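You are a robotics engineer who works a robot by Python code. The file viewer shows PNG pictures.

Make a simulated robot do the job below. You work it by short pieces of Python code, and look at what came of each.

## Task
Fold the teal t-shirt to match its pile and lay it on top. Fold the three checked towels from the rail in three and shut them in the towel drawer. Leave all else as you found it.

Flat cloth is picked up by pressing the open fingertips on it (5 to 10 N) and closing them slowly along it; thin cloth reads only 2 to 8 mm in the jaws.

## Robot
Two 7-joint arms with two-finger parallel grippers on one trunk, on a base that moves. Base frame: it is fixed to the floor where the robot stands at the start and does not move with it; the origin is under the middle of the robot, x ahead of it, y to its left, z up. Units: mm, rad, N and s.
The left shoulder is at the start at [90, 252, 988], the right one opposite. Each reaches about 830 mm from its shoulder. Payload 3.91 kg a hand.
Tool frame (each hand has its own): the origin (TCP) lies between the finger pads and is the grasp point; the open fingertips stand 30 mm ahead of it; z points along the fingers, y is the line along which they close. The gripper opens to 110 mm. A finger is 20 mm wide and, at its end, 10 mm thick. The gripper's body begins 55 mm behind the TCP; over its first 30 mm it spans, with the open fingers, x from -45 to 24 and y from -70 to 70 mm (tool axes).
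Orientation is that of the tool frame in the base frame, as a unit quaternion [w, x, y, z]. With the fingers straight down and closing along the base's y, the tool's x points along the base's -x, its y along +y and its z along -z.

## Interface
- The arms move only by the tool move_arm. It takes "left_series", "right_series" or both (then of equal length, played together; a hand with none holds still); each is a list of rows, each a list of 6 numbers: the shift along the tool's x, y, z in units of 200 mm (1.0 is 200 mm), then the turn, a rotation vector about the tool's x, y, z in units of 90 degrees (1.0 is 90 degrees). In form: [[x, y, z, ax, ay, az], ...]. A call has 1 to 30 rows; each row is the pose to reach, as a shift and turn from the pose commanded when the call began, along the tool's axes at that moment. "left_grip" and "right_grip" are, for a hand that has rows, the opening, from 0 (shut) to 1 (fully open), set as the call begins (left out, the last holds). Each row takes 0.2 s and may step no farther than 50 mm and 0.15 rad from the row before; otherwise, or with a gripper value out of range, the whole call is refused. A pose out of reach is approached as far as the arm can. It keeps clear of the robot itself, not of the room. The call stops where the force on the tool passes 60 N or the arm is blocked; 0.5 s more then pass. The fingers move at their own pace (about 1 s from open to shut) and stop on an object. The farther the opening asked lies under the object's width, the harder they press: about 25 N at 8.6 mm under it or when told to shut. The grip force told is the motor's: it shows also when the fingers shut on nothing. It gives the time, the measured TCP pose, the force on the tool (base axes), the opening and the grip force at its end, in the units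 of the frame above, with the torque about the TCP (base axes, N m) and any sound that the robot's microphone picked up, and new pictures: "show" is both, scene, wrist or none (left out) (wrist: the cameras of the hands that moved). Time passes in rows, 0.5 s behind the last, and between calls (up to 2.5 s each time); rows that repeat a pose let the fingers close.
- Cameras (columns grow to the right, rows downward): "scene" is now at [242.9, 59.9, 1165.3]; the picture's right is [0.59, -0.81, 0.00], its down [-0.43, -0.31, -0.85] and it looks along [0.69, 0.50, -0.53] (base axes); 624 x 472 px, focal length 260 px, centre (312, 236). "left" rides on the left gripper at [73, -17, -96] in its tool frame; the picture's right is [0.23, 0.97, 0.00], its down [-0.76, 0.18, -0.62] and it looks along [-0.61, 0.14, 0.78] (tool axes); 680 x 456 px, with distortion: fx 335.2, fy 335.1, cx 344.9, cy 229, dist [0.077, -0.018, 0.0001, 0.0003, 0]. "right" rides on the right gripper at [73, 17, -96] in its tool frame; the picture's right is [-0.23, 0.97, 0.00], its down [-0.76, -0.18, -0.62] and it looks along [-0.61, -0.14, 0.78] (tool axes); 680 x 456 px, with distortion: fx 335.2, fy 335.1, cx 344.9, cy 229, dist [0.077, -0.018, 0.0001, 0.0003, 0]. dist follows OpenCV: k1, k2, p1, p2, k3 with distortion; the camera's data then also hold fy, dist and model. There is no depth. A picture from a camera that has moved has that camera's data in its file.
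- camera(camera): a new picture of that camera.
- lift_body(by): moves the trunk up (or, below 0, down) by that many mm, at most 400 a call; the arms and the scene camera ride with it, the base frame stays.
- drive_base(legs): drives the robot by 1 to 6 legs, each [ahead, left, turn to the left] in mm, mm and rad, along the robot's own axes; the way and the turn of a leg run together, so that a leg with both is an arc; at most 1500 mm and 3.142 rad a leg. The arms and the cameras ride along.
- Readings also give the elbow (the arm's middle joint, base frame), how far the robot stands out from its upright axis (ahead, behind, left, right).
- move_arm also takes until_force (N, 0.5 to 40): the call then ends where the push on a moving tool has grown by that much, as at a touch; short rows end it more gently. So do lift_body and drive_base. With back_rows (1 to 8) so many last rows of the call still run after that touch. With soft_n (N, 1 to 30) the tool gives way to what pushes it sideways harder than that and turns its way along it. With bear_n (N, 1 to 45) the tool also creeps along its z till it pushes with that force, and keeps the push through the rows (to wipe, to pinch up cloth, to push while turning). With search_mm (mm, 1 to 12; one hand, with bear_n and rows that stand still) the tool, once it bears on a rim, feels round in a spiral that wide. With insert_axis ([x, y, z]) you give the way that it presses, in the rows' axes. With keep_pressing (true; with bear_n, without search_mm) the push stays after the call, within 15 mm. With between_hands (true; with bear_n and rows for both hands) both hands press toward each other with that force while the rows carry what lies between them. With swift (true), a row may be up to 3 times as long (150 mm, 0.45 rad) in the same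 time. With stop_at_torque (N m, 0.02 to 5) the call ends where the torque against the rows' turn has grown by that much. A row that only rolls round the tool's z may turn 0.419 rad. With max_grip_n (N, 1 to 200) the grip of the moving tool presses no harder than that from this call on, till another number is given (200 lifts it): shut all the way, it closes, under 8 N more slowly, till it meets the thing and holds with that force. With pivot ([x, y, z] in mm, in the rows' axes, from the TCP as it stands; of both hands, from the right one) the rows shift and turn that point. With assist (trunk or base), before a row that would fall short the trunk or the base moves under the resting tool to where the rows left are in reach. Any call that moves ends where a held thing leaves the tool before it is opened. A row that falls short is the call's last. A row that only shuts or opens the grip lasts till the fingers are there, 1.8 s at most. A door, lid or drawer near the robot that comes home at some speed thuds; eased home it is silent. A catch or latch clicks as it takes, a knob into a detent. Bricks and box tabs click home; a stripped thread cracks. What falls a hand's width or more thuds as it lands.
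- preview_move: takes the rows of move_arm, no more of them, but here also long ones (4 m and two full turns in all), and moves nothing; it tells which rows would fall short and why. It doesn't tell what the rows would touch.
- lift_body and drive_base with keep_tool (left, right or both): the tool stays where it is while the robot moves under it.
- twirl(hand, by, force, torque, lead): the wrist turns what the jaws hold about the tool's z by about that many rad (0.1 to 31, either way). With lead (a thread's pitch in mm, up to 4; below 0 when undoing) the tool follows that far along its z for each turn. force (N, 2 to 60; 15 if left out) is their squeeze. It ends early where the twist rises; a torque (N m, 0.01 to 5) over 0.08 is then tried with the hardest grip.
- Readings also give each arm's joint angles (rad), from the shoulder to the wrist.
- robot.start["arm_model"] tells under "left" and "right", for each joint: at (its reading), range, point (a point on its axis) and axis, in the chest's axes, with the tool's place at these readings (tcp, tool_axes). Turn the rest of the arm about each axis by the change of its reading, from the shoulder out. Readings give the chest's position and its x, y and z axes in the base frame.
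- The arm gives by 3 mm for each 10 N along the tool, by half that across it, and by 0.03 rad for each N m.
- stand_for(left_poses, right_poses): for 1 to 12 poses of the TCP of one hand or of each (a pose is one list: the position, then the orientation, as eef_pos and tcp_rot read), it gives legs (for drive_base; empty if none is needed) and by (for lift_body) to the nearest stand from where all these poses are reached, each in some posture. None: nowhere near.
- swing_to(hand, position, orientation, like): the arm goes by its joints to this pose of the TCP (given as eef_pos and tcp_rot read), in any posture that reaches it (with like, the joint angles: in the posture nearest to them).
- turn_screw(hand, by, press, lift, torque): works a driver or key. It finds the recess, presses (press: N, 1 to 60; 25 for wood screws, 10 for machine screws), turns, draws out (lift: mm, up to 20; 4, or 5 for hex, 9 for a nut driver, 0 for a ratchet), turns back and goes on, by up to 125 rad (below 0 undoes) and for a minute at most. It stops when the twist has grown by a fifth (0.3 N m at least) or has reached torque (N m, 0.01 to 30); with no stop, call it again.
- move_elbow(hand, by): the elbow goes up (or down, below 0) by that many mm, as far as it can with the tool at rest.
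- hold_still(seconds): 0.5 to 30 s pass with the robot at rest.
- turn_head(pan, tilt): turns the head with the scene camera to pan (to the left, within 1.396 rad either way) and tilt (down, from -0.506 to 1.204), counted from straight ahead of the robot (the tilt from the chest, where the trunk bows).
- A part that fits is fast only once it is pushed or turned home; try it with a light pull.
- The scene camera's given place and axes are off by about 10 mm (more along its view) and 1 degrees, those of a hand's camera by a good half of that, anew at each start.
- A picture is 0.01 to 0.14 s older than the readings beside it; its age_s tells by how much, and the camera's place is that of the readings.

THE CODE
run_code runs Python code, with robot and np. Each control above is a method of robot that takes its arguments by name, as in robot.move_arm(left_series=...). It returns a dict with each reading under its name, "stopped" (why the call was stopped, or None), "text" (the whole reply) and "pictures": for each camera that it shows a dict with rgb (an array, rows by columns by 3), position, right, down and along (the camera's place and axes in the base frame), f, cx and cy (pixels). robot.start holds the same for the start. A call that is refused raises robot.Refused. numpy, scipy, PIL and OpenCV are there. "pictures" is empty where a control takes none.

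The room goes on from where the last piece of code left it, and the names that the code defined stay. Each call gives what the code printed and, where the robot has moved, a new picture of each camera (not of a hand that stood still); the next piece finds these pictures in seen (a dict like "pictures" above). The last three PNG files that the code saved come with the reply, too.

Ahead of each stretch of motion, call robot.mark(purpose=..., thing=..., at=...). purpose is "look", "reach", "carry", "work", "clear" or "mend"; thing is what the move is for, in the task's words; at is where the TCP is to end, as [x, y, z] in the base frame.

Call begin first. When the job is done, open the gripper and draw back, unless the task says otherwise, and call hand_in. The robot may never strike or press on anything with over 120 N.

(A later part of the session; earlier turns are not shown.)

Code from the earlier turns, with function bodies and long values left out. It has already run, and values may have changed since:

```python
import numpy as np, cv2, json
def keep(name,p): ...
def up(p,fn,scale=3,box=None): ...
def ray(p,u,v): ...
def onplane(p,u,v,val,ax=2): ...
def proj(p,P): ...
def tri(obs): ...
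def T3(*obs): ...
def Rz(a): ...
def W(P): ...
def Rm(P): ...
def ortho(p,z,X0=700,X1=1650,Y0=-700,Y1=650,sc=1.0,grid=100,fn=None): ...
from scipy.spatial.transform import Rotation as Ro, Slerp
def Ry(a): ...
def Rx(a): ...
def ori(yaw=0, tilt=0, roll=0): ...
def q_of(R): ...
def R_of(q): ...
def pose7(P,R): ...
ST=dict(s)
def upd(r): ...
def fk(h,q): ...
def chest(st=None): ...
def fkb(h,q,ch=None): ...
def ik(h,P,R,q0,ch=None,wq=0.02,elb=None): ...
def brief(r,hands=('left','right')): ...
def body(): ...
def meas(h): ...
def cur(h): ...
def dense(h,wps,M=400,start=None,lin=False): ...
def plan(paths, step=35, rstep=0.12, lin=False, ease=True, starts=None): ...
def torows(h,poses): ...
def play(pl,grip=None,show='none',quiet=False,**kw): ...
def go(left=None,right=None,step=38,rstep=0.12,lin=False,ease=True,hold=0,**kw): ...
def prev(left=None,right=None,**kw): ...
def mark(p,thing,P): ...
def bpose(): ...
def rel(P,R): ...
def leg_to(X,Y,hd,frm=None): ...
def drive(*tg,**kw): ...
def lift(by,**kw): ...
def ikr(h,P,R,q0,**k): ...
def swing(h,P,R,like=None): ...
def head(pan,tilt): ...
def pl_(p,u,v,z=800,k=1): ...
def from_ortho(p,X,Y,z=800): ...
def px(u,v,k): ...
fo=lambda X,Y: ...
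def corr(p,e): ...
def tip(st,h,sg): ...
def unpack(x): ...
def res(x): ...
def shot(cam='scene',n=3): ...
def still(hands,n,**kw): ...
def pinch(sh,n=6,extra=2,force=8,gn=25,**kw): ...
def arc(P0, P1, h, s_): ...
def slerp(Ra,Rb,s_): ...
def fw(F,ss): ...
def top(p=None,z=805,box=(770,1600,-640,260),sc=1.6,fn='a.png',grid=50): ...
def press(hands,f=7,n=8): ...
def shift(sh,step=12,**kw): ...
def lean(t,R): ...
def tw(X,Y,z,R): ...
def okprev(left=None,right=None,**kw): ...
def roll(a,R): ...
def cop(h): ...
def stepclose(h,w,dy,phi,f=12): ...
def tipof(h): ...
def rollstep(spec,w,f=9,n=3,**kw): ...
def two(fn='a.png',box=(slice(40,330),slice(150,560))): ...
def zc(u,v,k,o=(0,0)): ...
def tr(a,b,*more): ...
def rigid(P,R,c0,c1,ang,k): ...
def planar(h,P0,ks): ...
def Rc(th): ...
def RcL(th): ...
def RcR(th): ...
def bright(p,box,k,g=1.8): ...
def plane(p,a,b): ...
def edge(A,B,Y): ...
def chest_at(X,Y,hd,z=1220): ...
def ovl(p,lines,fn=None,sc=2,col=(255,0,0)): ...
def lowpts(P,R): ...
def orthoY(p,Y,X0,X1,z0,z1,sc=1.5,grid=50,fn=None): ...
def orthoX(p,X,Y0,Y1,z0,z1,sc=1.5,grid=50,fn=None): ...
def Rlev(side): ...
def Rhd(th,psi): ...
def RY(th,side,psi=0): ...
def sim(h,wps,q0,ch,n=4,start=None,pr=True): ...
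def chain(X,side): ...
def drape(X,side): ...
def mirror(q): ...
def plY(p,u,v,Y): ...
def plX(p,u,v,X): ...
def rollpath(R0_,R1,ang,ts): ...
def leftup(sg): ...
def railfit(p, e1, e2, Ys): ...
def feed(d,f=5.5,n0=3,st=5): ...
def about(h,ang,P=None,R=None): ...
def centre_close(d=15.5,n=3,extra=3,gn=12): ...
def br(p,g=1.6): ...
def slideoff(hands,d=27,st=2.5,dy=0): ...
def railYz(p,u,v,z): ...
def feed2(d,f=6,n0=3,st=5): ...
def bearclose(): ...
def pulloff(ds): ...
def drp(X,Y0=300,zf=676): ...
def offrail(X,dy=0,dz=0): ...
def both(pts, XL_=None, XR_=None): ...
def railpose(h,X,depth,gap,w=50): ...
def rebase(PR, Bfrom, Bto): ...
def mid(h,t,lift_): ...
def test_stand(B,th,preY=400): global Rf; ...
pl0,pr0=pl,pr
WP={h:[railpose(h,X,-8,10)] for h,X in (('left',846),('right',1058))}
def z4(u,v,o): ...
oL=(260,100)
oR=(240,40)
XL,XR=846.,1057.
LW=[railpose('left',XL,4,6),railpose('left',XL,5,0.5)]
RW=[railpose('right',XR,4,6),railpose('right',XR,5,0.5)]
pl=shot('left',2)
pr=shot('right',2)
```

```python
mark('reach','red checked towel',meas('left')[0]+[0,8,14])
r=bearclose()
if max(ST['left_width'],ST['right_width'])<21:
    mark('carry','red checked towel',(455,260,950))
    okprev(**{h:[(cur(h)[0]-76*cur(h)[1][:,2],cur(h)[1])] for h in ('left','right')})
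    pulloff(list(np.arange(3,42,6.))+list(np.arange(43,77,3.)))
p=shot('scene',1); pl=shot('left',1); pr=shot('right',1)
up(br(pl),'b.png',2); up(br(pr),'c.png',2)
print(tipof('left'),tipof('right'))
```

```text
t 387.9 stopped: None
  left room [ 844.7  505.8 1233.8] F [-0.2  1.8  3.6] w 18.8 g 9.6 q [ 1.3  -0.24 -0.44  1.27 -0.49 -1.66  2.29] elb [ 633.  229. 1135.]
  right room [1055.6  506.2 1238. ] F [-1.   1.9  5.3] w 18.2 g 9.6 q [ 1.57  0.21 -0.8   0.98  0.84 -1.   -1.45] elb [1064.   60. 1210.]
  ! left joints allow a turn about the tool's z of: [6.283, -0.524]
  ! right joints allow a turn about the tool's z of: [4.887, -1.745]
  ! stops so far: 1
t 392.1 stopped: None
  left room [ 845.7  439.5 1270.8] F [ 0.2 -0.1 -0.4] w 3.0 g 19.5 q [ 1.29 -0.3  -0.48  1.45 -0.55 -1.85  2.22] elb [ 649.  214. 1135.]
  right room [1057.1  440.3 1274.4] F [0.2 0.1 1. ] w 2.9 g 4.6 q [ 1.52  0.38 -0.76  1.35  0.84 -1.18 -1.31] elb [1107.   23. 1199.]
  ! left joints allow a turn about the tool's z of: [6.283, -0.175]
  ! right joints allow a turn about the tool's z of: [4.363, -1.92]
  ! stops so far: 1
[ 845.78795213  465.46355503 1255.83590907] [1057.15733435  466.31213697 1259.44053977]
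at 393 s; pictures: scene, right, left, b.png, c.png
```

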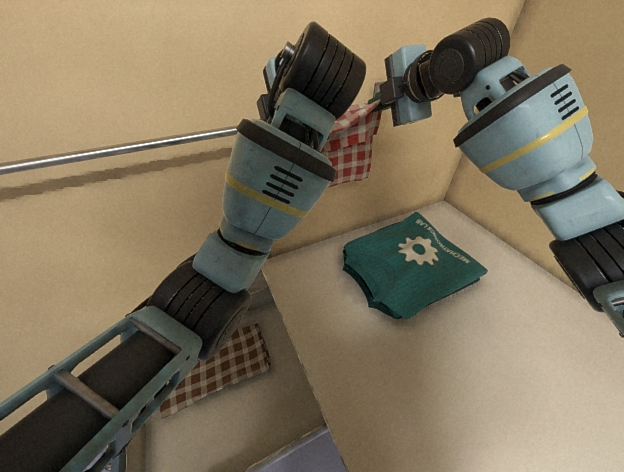

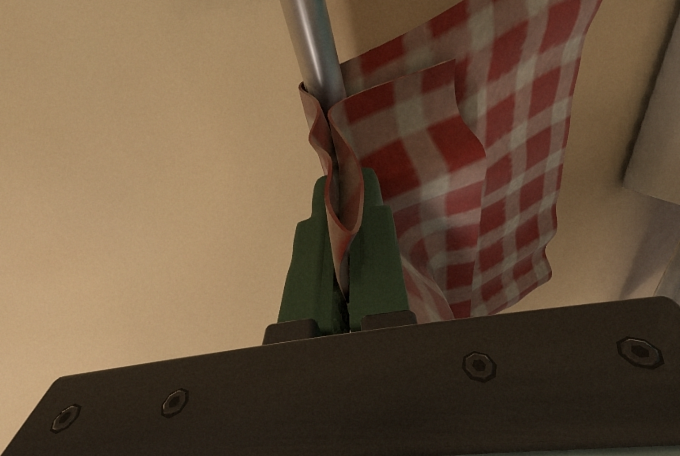

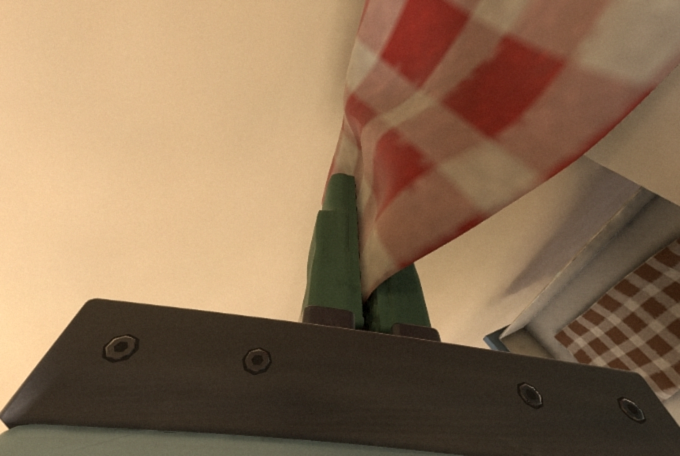

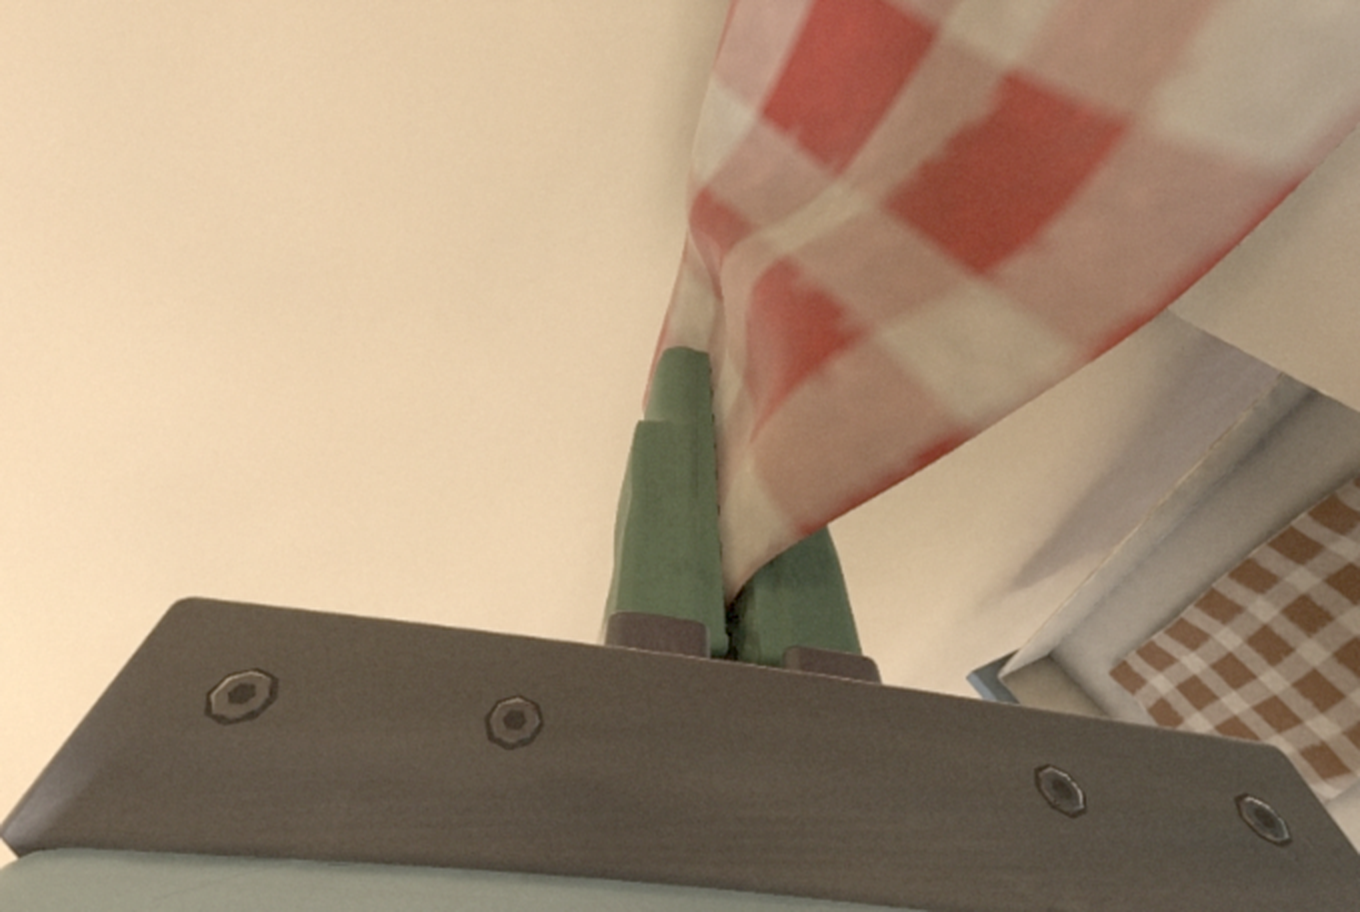

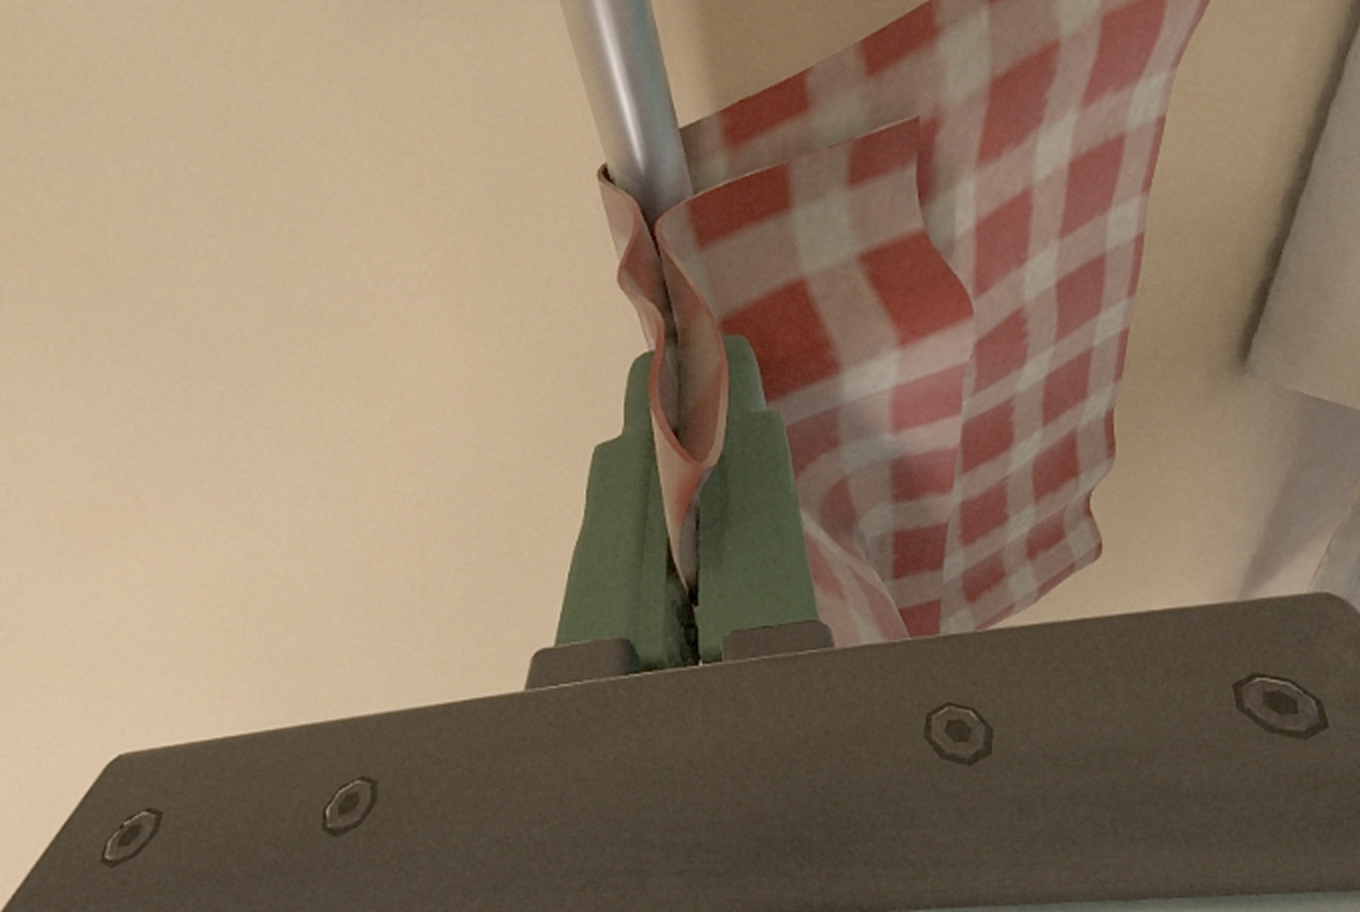

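```python
b,hd=bpose(); Bn=np.array([b[0],b[1],hd]); Bd=np.array([546,-170,np.radians(88)])
end={'left':rebase(tw(452,290,1080,RY(30,'R')),Bd,Bn),'right':rebase(tw(674,285,1086,RY(30,'R')),Bd,Bn)}
def offp(h,X):
    P1,R1=tw(X,405,1218,RY(22,'R')); P2,R2=end[h]
    Rm2=Slerp([0,1],Ro.from_matrix([R1,R2]))(.5).as_matrix()
    return [(P1,R1),((P1+P2)/2+[8,-10,5],Rm2),end[h]]
WP={'left':offp('left',828),'right':offp('right',1050)}
print({h:[(P+30*R[:,2]).round() for P,R in w] for h,w in WP.items()})
prev(**WP,step=20)
okprev(**WP,step=20)
go(**WP,step=20,rstep=.08,grip=0)
p=shot('scene',1); up(p,'a.png',2)
```

```text
{'left': [array([ 828.,  405., 1218.]), array([ 793.,  360., 1154.]), array([ 741.,  333., 1080.])], 'right': [array([1050.,  405., 1218.]), array([1005.,  314., 1157.]), array([ 943.,  241., 1086.])]}
18 rows: every row is in reach
t 397.1 stopped: None
  left room [ 729.9  308.5 1094.5] F [ 0.1 -0.3 -0.2] w 3.0 g 19.0 q [ 0.5   0.01 -0.61  2.37 -0.41 -1.74  2.  ] elb [491. 105. 940.]
  right room [ 932.   216.  1099.6] F [0.  0.5 0.3] w 2.9 g 4.5 q [ 0.94  0.48 -0.98  2.4   0.03 -1.82 -0.52] elb [1097.  -71. 1039.]
  ! left joints allow a turn about the tool's z of: [6.283, -0.349]
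  ! right joints allow a turn about the tool's z of: [2.094, -4.014]
  ! stops so far: 1
at 397 s; pictures: scene, right, left, a.png
```

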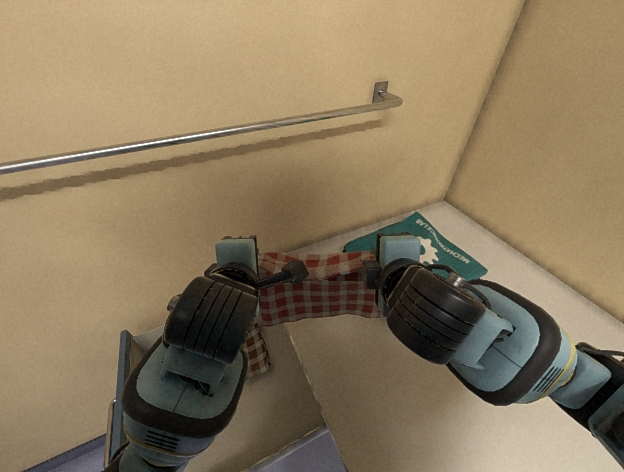

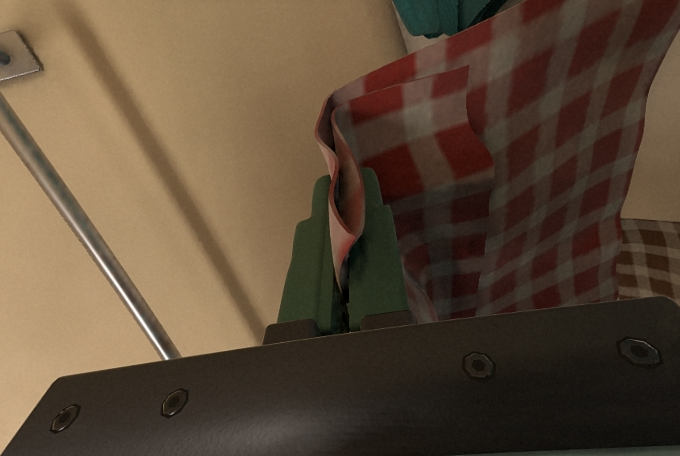

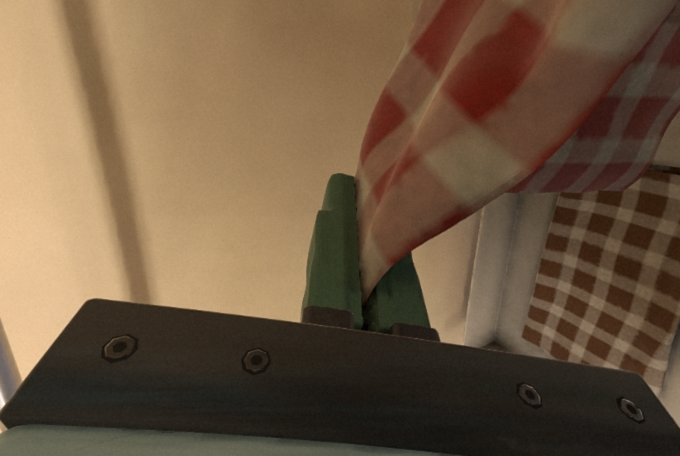

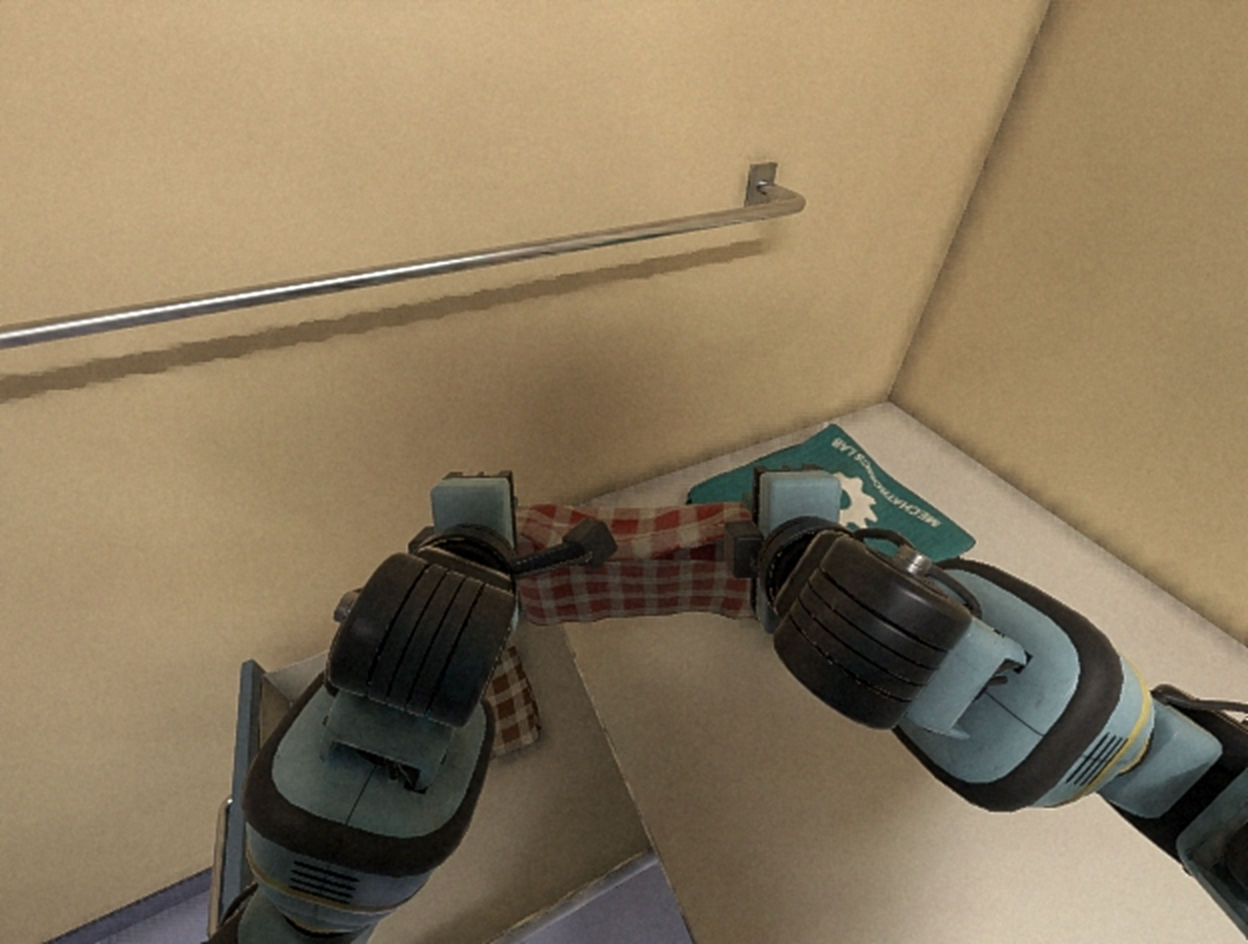

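```python
drive(tuple(Bd))
p=shot('scene',1); pl=shot('left',1); pr=shot('right',1)
print(tipof('left').round(),tipof('right').round())
up(br(p,1.4),'a.png',5,(220,220,430,370)); up(br(pl,1.4),'b.png',2); up(br(pr,1.4),'c.png',2)
```

```text
t 401.9 stopped: None
  left room [ 456.5  262.  1094.5] F [-0.  -0.6 -0.4] w 3.0 g 18.1 q [ 0.5   0.01 -0.61  2.37 -0.41 -1.74  2.  ] elb [316. -19. 940.]
  right room [ 678.6  255.9 1099.7] F [-0.5  1.   0.2] w 2.9 g 4.1 q [ 0.94  0.48 -0.98  2.4   0.03 -1.82 -0.52] elb [ 942.   56. 1039.]
  ! stops so far: 1
base room [ 550. -173.    0.] 1.541 chest [ 549. -175. 1252.] pitch 10.3 out [460.0, 280.0, 320.0, 460.0] [-501.0, 13.0] [0.002, 0.752]
[ 457.  288. 1080.] [ 679.  282. 1085.]
at 402 s; pictures: scene, right, left, a.png, b.png, c.png
```

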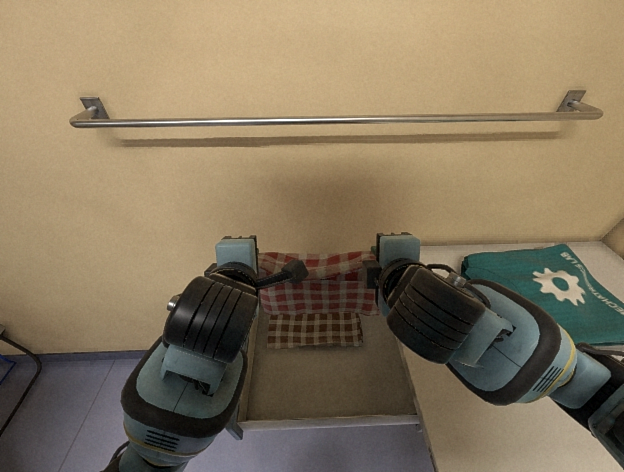

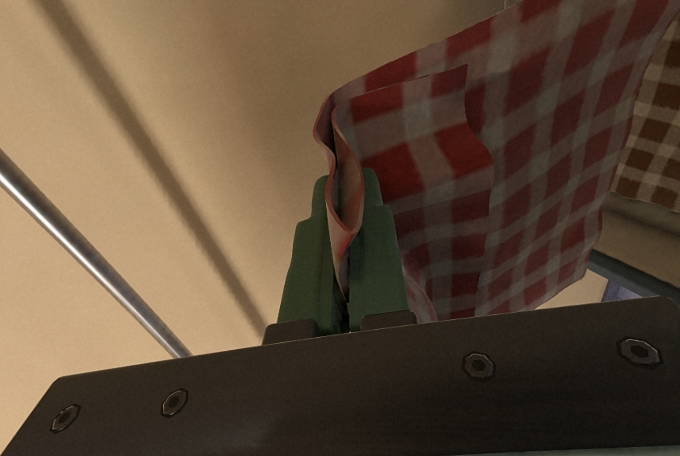

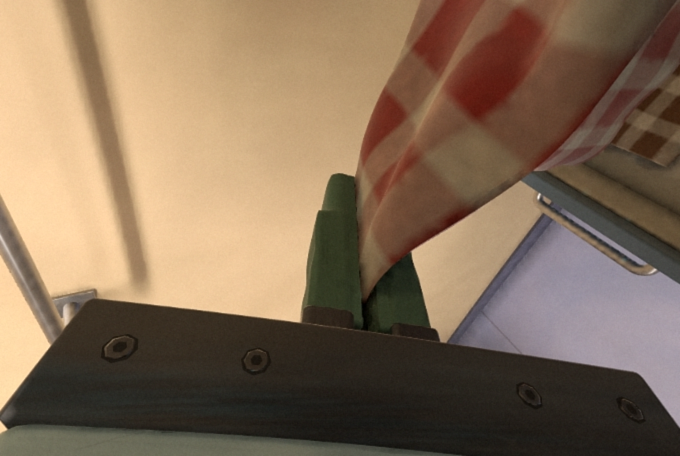

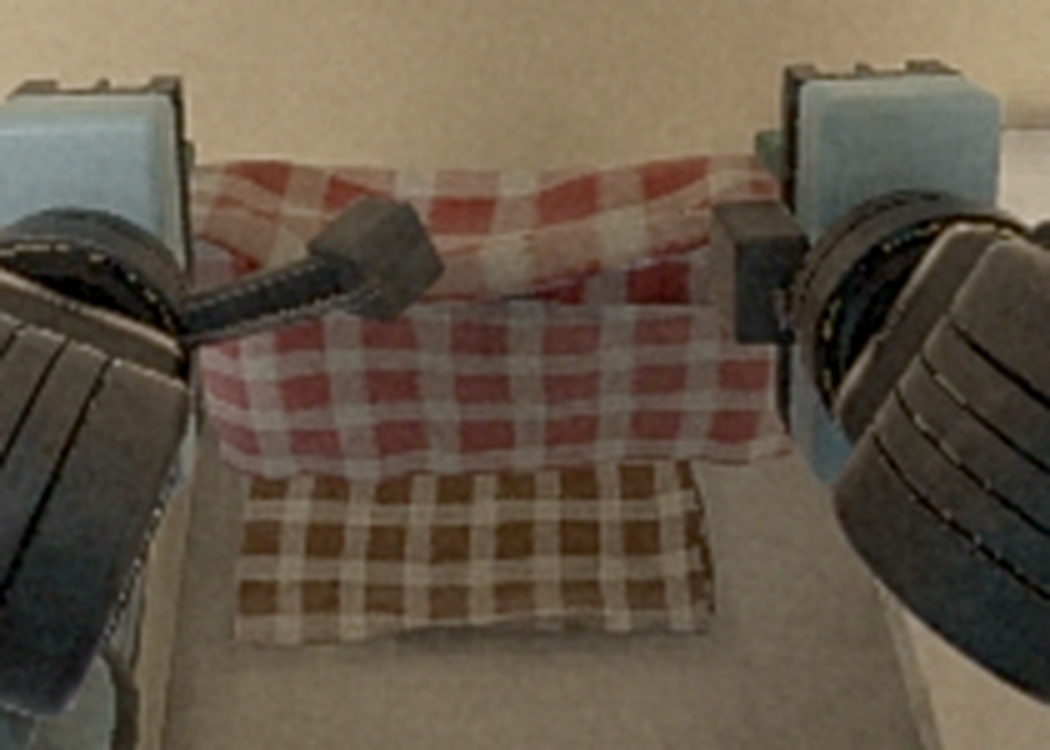

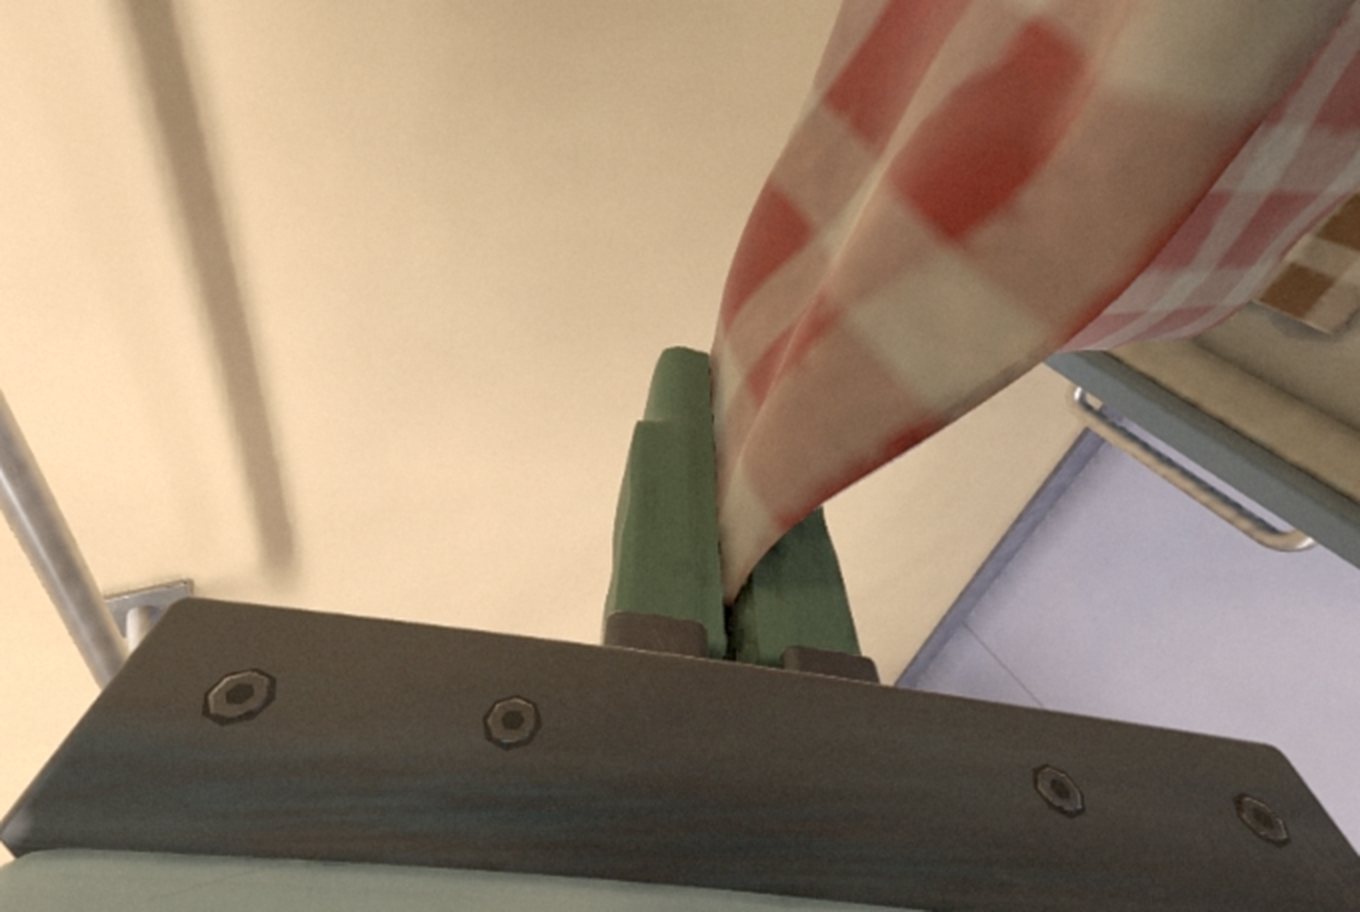

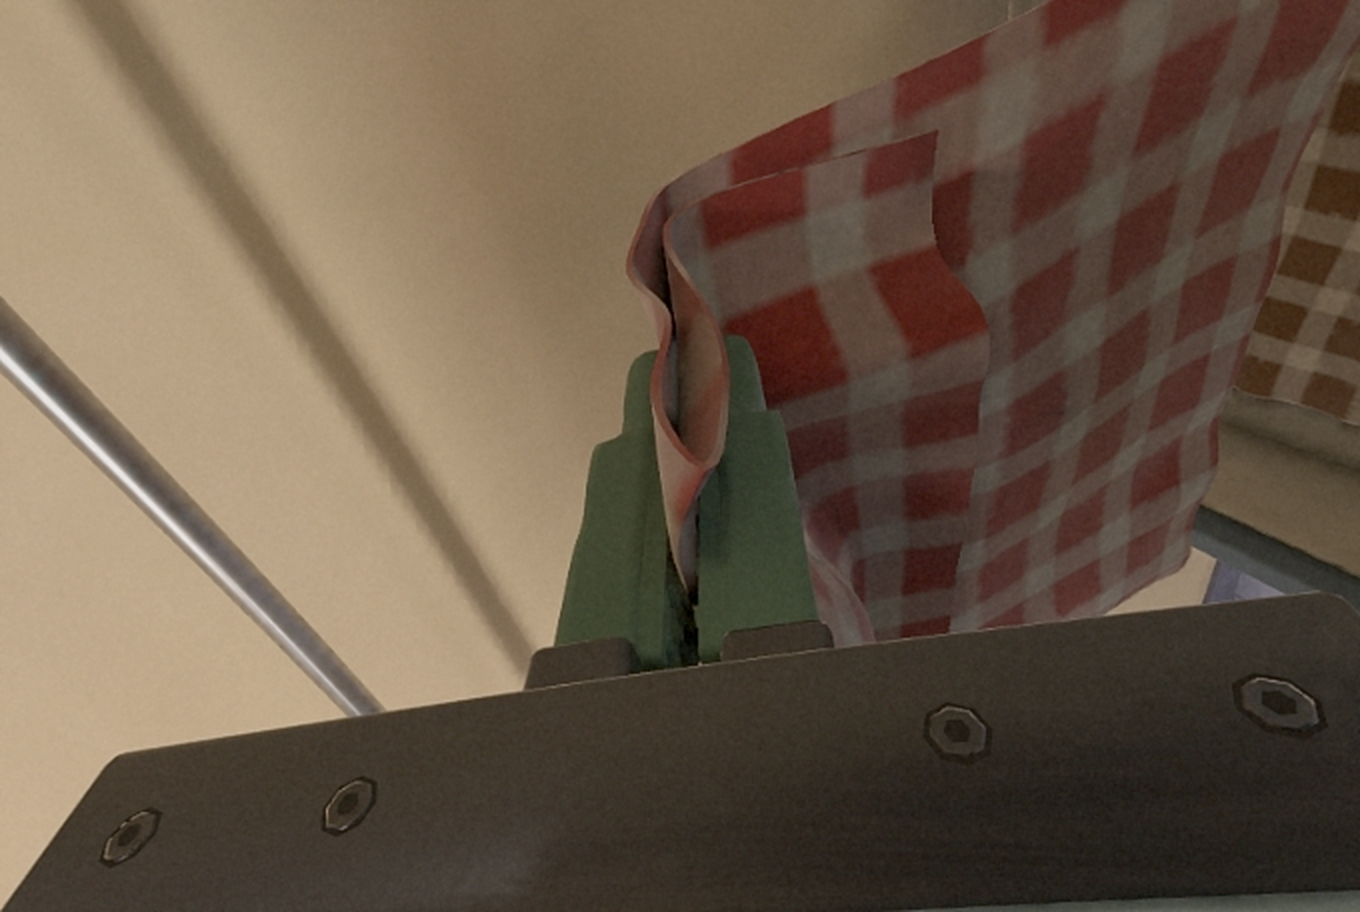

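```python
print('C left',tr((pl,598,168),(pr,592,283)),tr((pr,592,283),(p,220+218/5,220+455/5)),tr((pl,598,168),(p,220+218/5,220+455/5)))
for Y in (285,295,305): print(Y,'C right',plY(p,220+795/5,220+455/5,Y).round(),'C mid',plY(p,220+500/5,220+470/5,Y).round(),'C l',plY(p,220+250/5,220+475/5,Y).round())
for X in (698,703,708): print('A right',plX(pr,468,65,X).round(),'apex',plX(pr,351,233,X).round())
print('brown',pl_(p,220+236/5-.4,220+640/5-.4,688).round(),pl_(p,220+708/5-.4,220+632/5-.4,688).round(),pl_(pl,663,167,688).round())
```

```text
C left (array([452.6, 280.9, 872.7]), [1.9, 1.9]) (array([446.6, 292.2, 873.7]), [9.1, 9.1]) (array([463.4, 259.9, 939.6]), [6.7, 6.7])
285 C right [719. 285. 885.] C mid [579. 285. 881.] C l [462. 285. 885.]
295 C right [724. 295. 868.] C mid [580. 295. 864.] C l [460. 295. 868.]
305 C right [729. 305. 851.] C mid [581. 305. 847.] C l [457. 305. 850.]
A right [ 698.  287. 1018.] apex [ 698.  225. 1113.]
A right [ 703.  274. 1030.] apex [ 703.  219. 1115.]
A right [ 708.  262. 1042.] apex [ 708.  213. 1117.]
brown [430. 296. 688.] [702. 290. 688.] [432. 290. 688.]
at 402 s; pictures: none, as the robot has not moved
```

```python
Y0,zf=308,687; XL,XR=449.,671.5
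pa=[(Y0-18,zf+320,36,6,-6),(Y0-15,zf+240,42,5,-6),(Y0-6,zf+210,46,5,-6),(Y0+55,zf+156,48,5,-6),(Y0+124,zf+94,50,6,-6)]
mark('work','red checked towel',(XL,345,732))
okprev(**both(pa))
go(**both(pa),step=15,rstep=.06)
p=shot('scene',2); pl=shot('left',2); pr=shot('right',2)
ortho(br(p,1.5),690,380,780,250,520,sc=2.5,grid=50,fn='a.png'); up(br(pl,1.5),'b.png',2); up(br(pr,1.5),'c.png',2)
```

```text
t 408.7 stopped: None
  left room [449.1 416.1 801. ] F [ 0.  -0.3 -0.2] w 3.0 g 18.5 q [ 0.61  0.01 -0.47  1.25 -0.15 -1.02  2.14] elb [314.  17. 958.]
  right room [671.4 410.  807.6] F [-0.1  0.5  0. ] w 2.9 g 4.0 q [ 0.88  0.26 -1.06  1.25  0.16 -1.   -0.61] elb [ 870.   57. 1006.]
  ! left joints allow a turn about the tool's z of: [6.283, -0.873]
  ! right joints allow a turn about the tool's z of: [2.443, -3.491]
  ! stops so far: 1
at 409 s; pictures: scene, right, left, a.png, b.png, c.png
```

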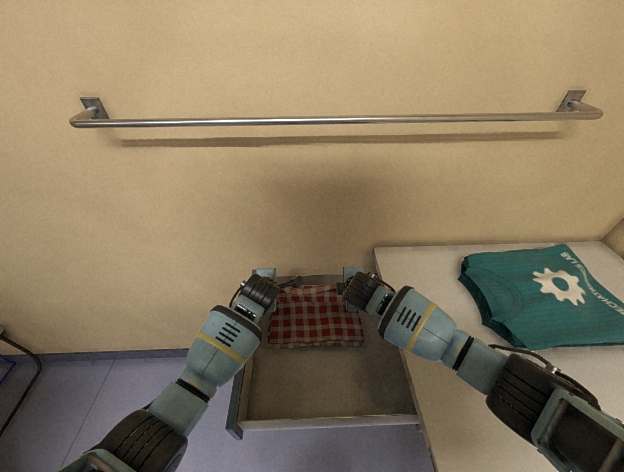

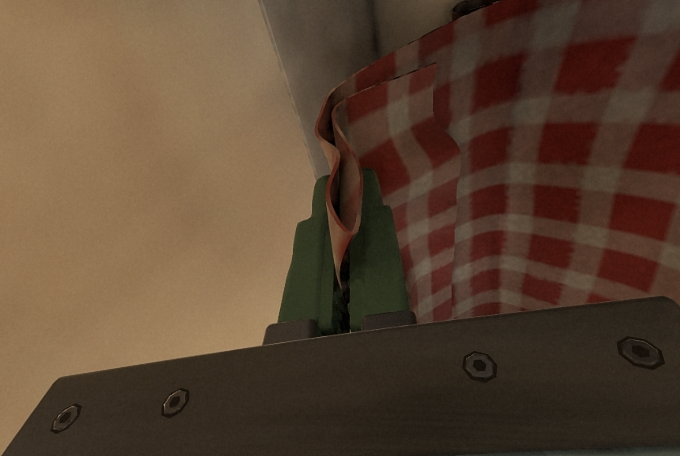

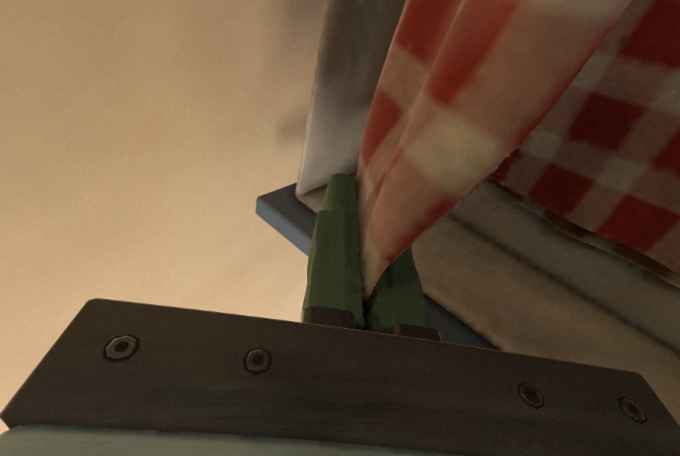

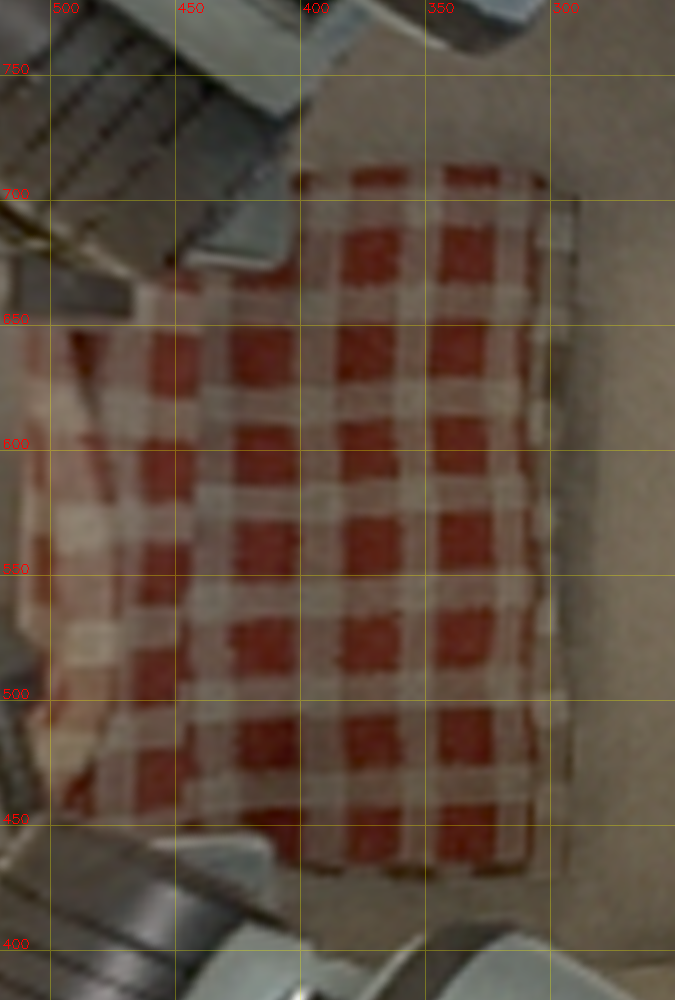

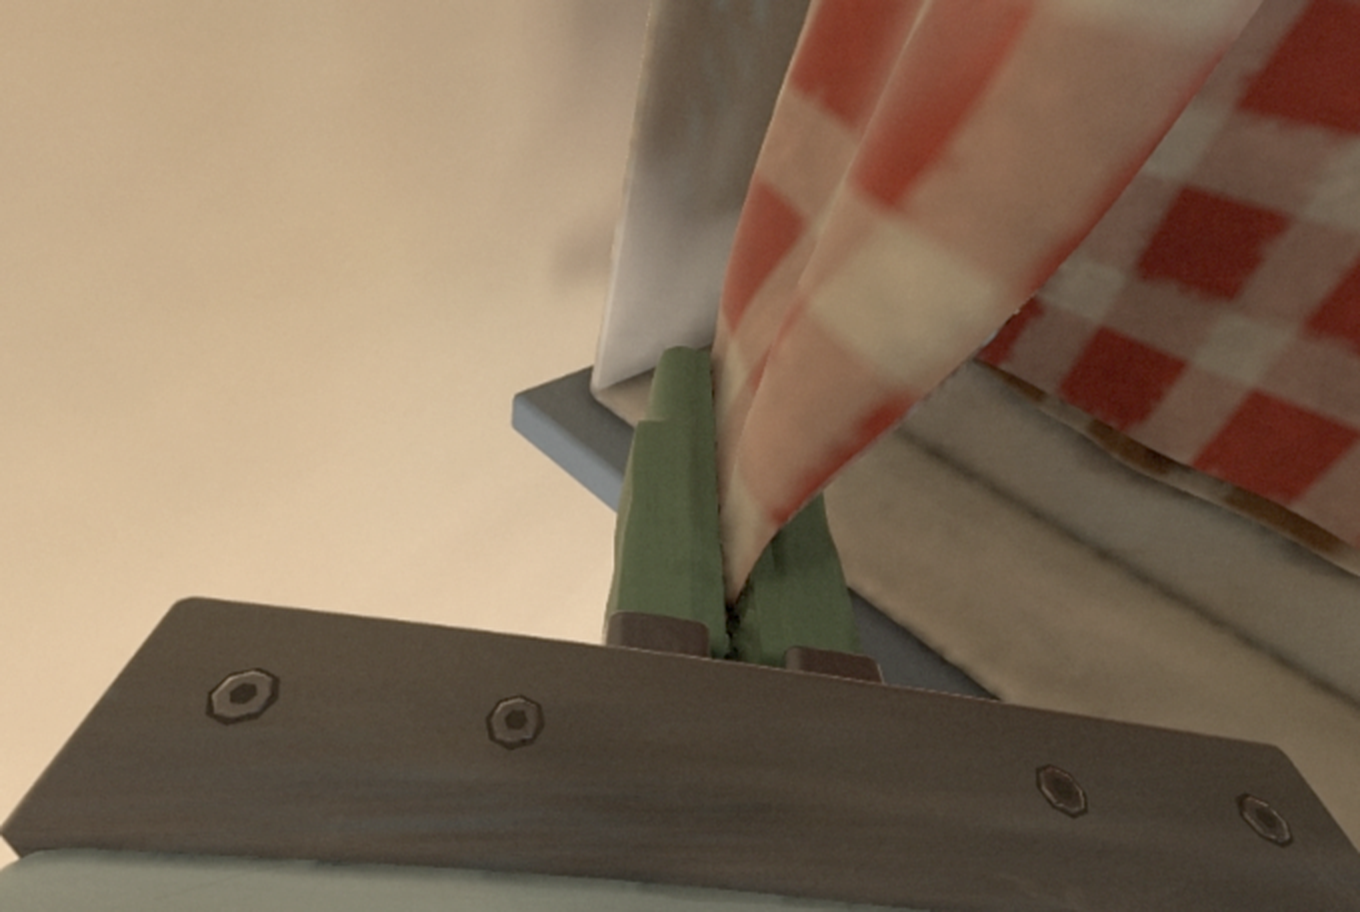

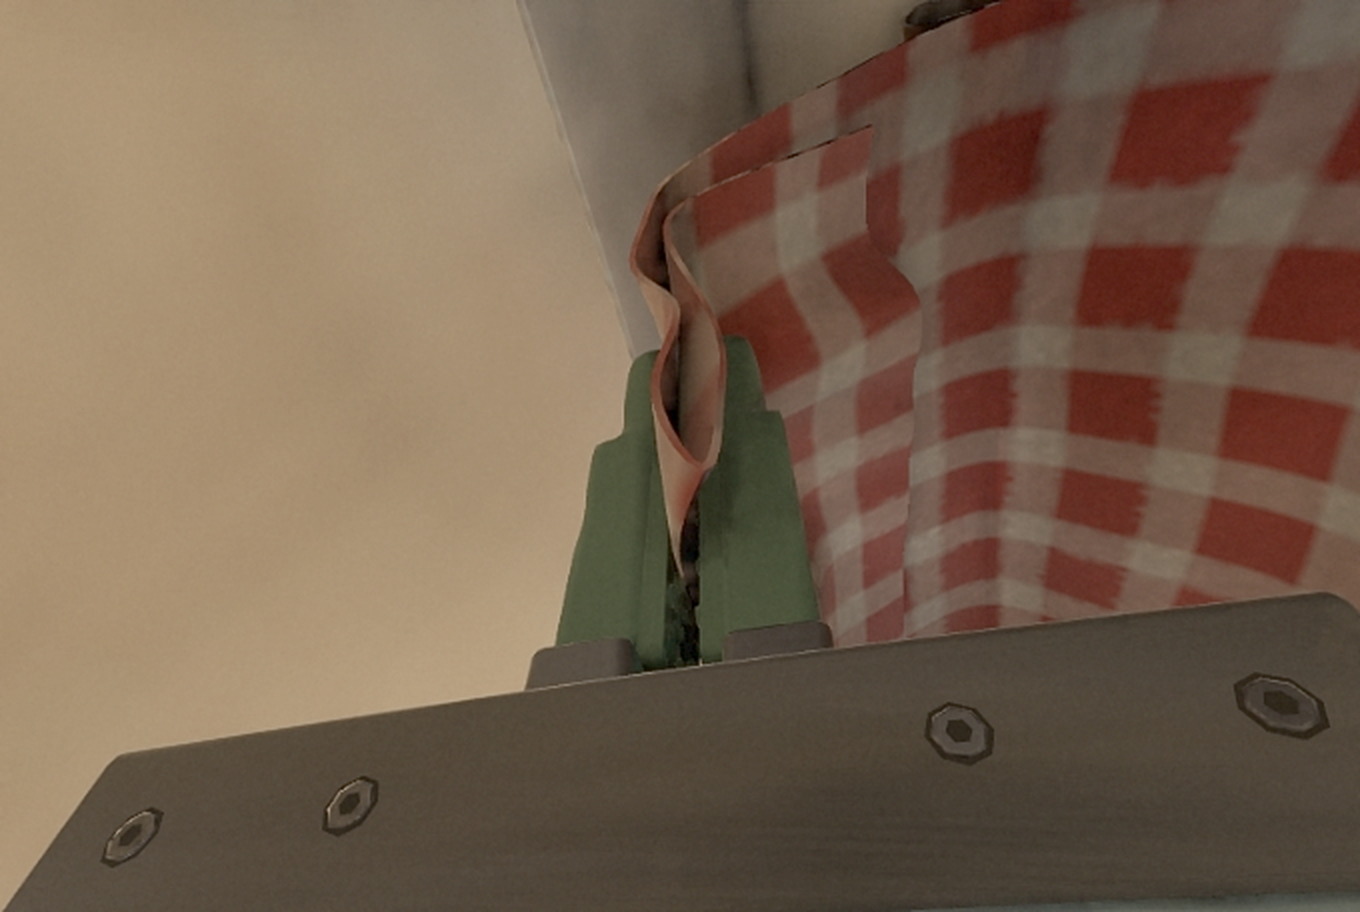

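```python
import inspect
s=shot('scene'); l=shot('left'); r_=shot('right')
up(s,'a.png',2); up(l,'b.png',1.6); up(r_,'c.png',1.6)
print(tipof('left'),tipof('right')); print(cur('left')[0],cur('right')[0], XL,XR)
```

```text
[449.06018685 435.45495628 778.06175408] [671.20736767 429.43899389 784.71496985]
[449.         415.71637171 800.98133329] [671.5        409.71637171 806.98133329] 449.0 671.5
at 409 s; pictures: a.png, b.png, c.png
```

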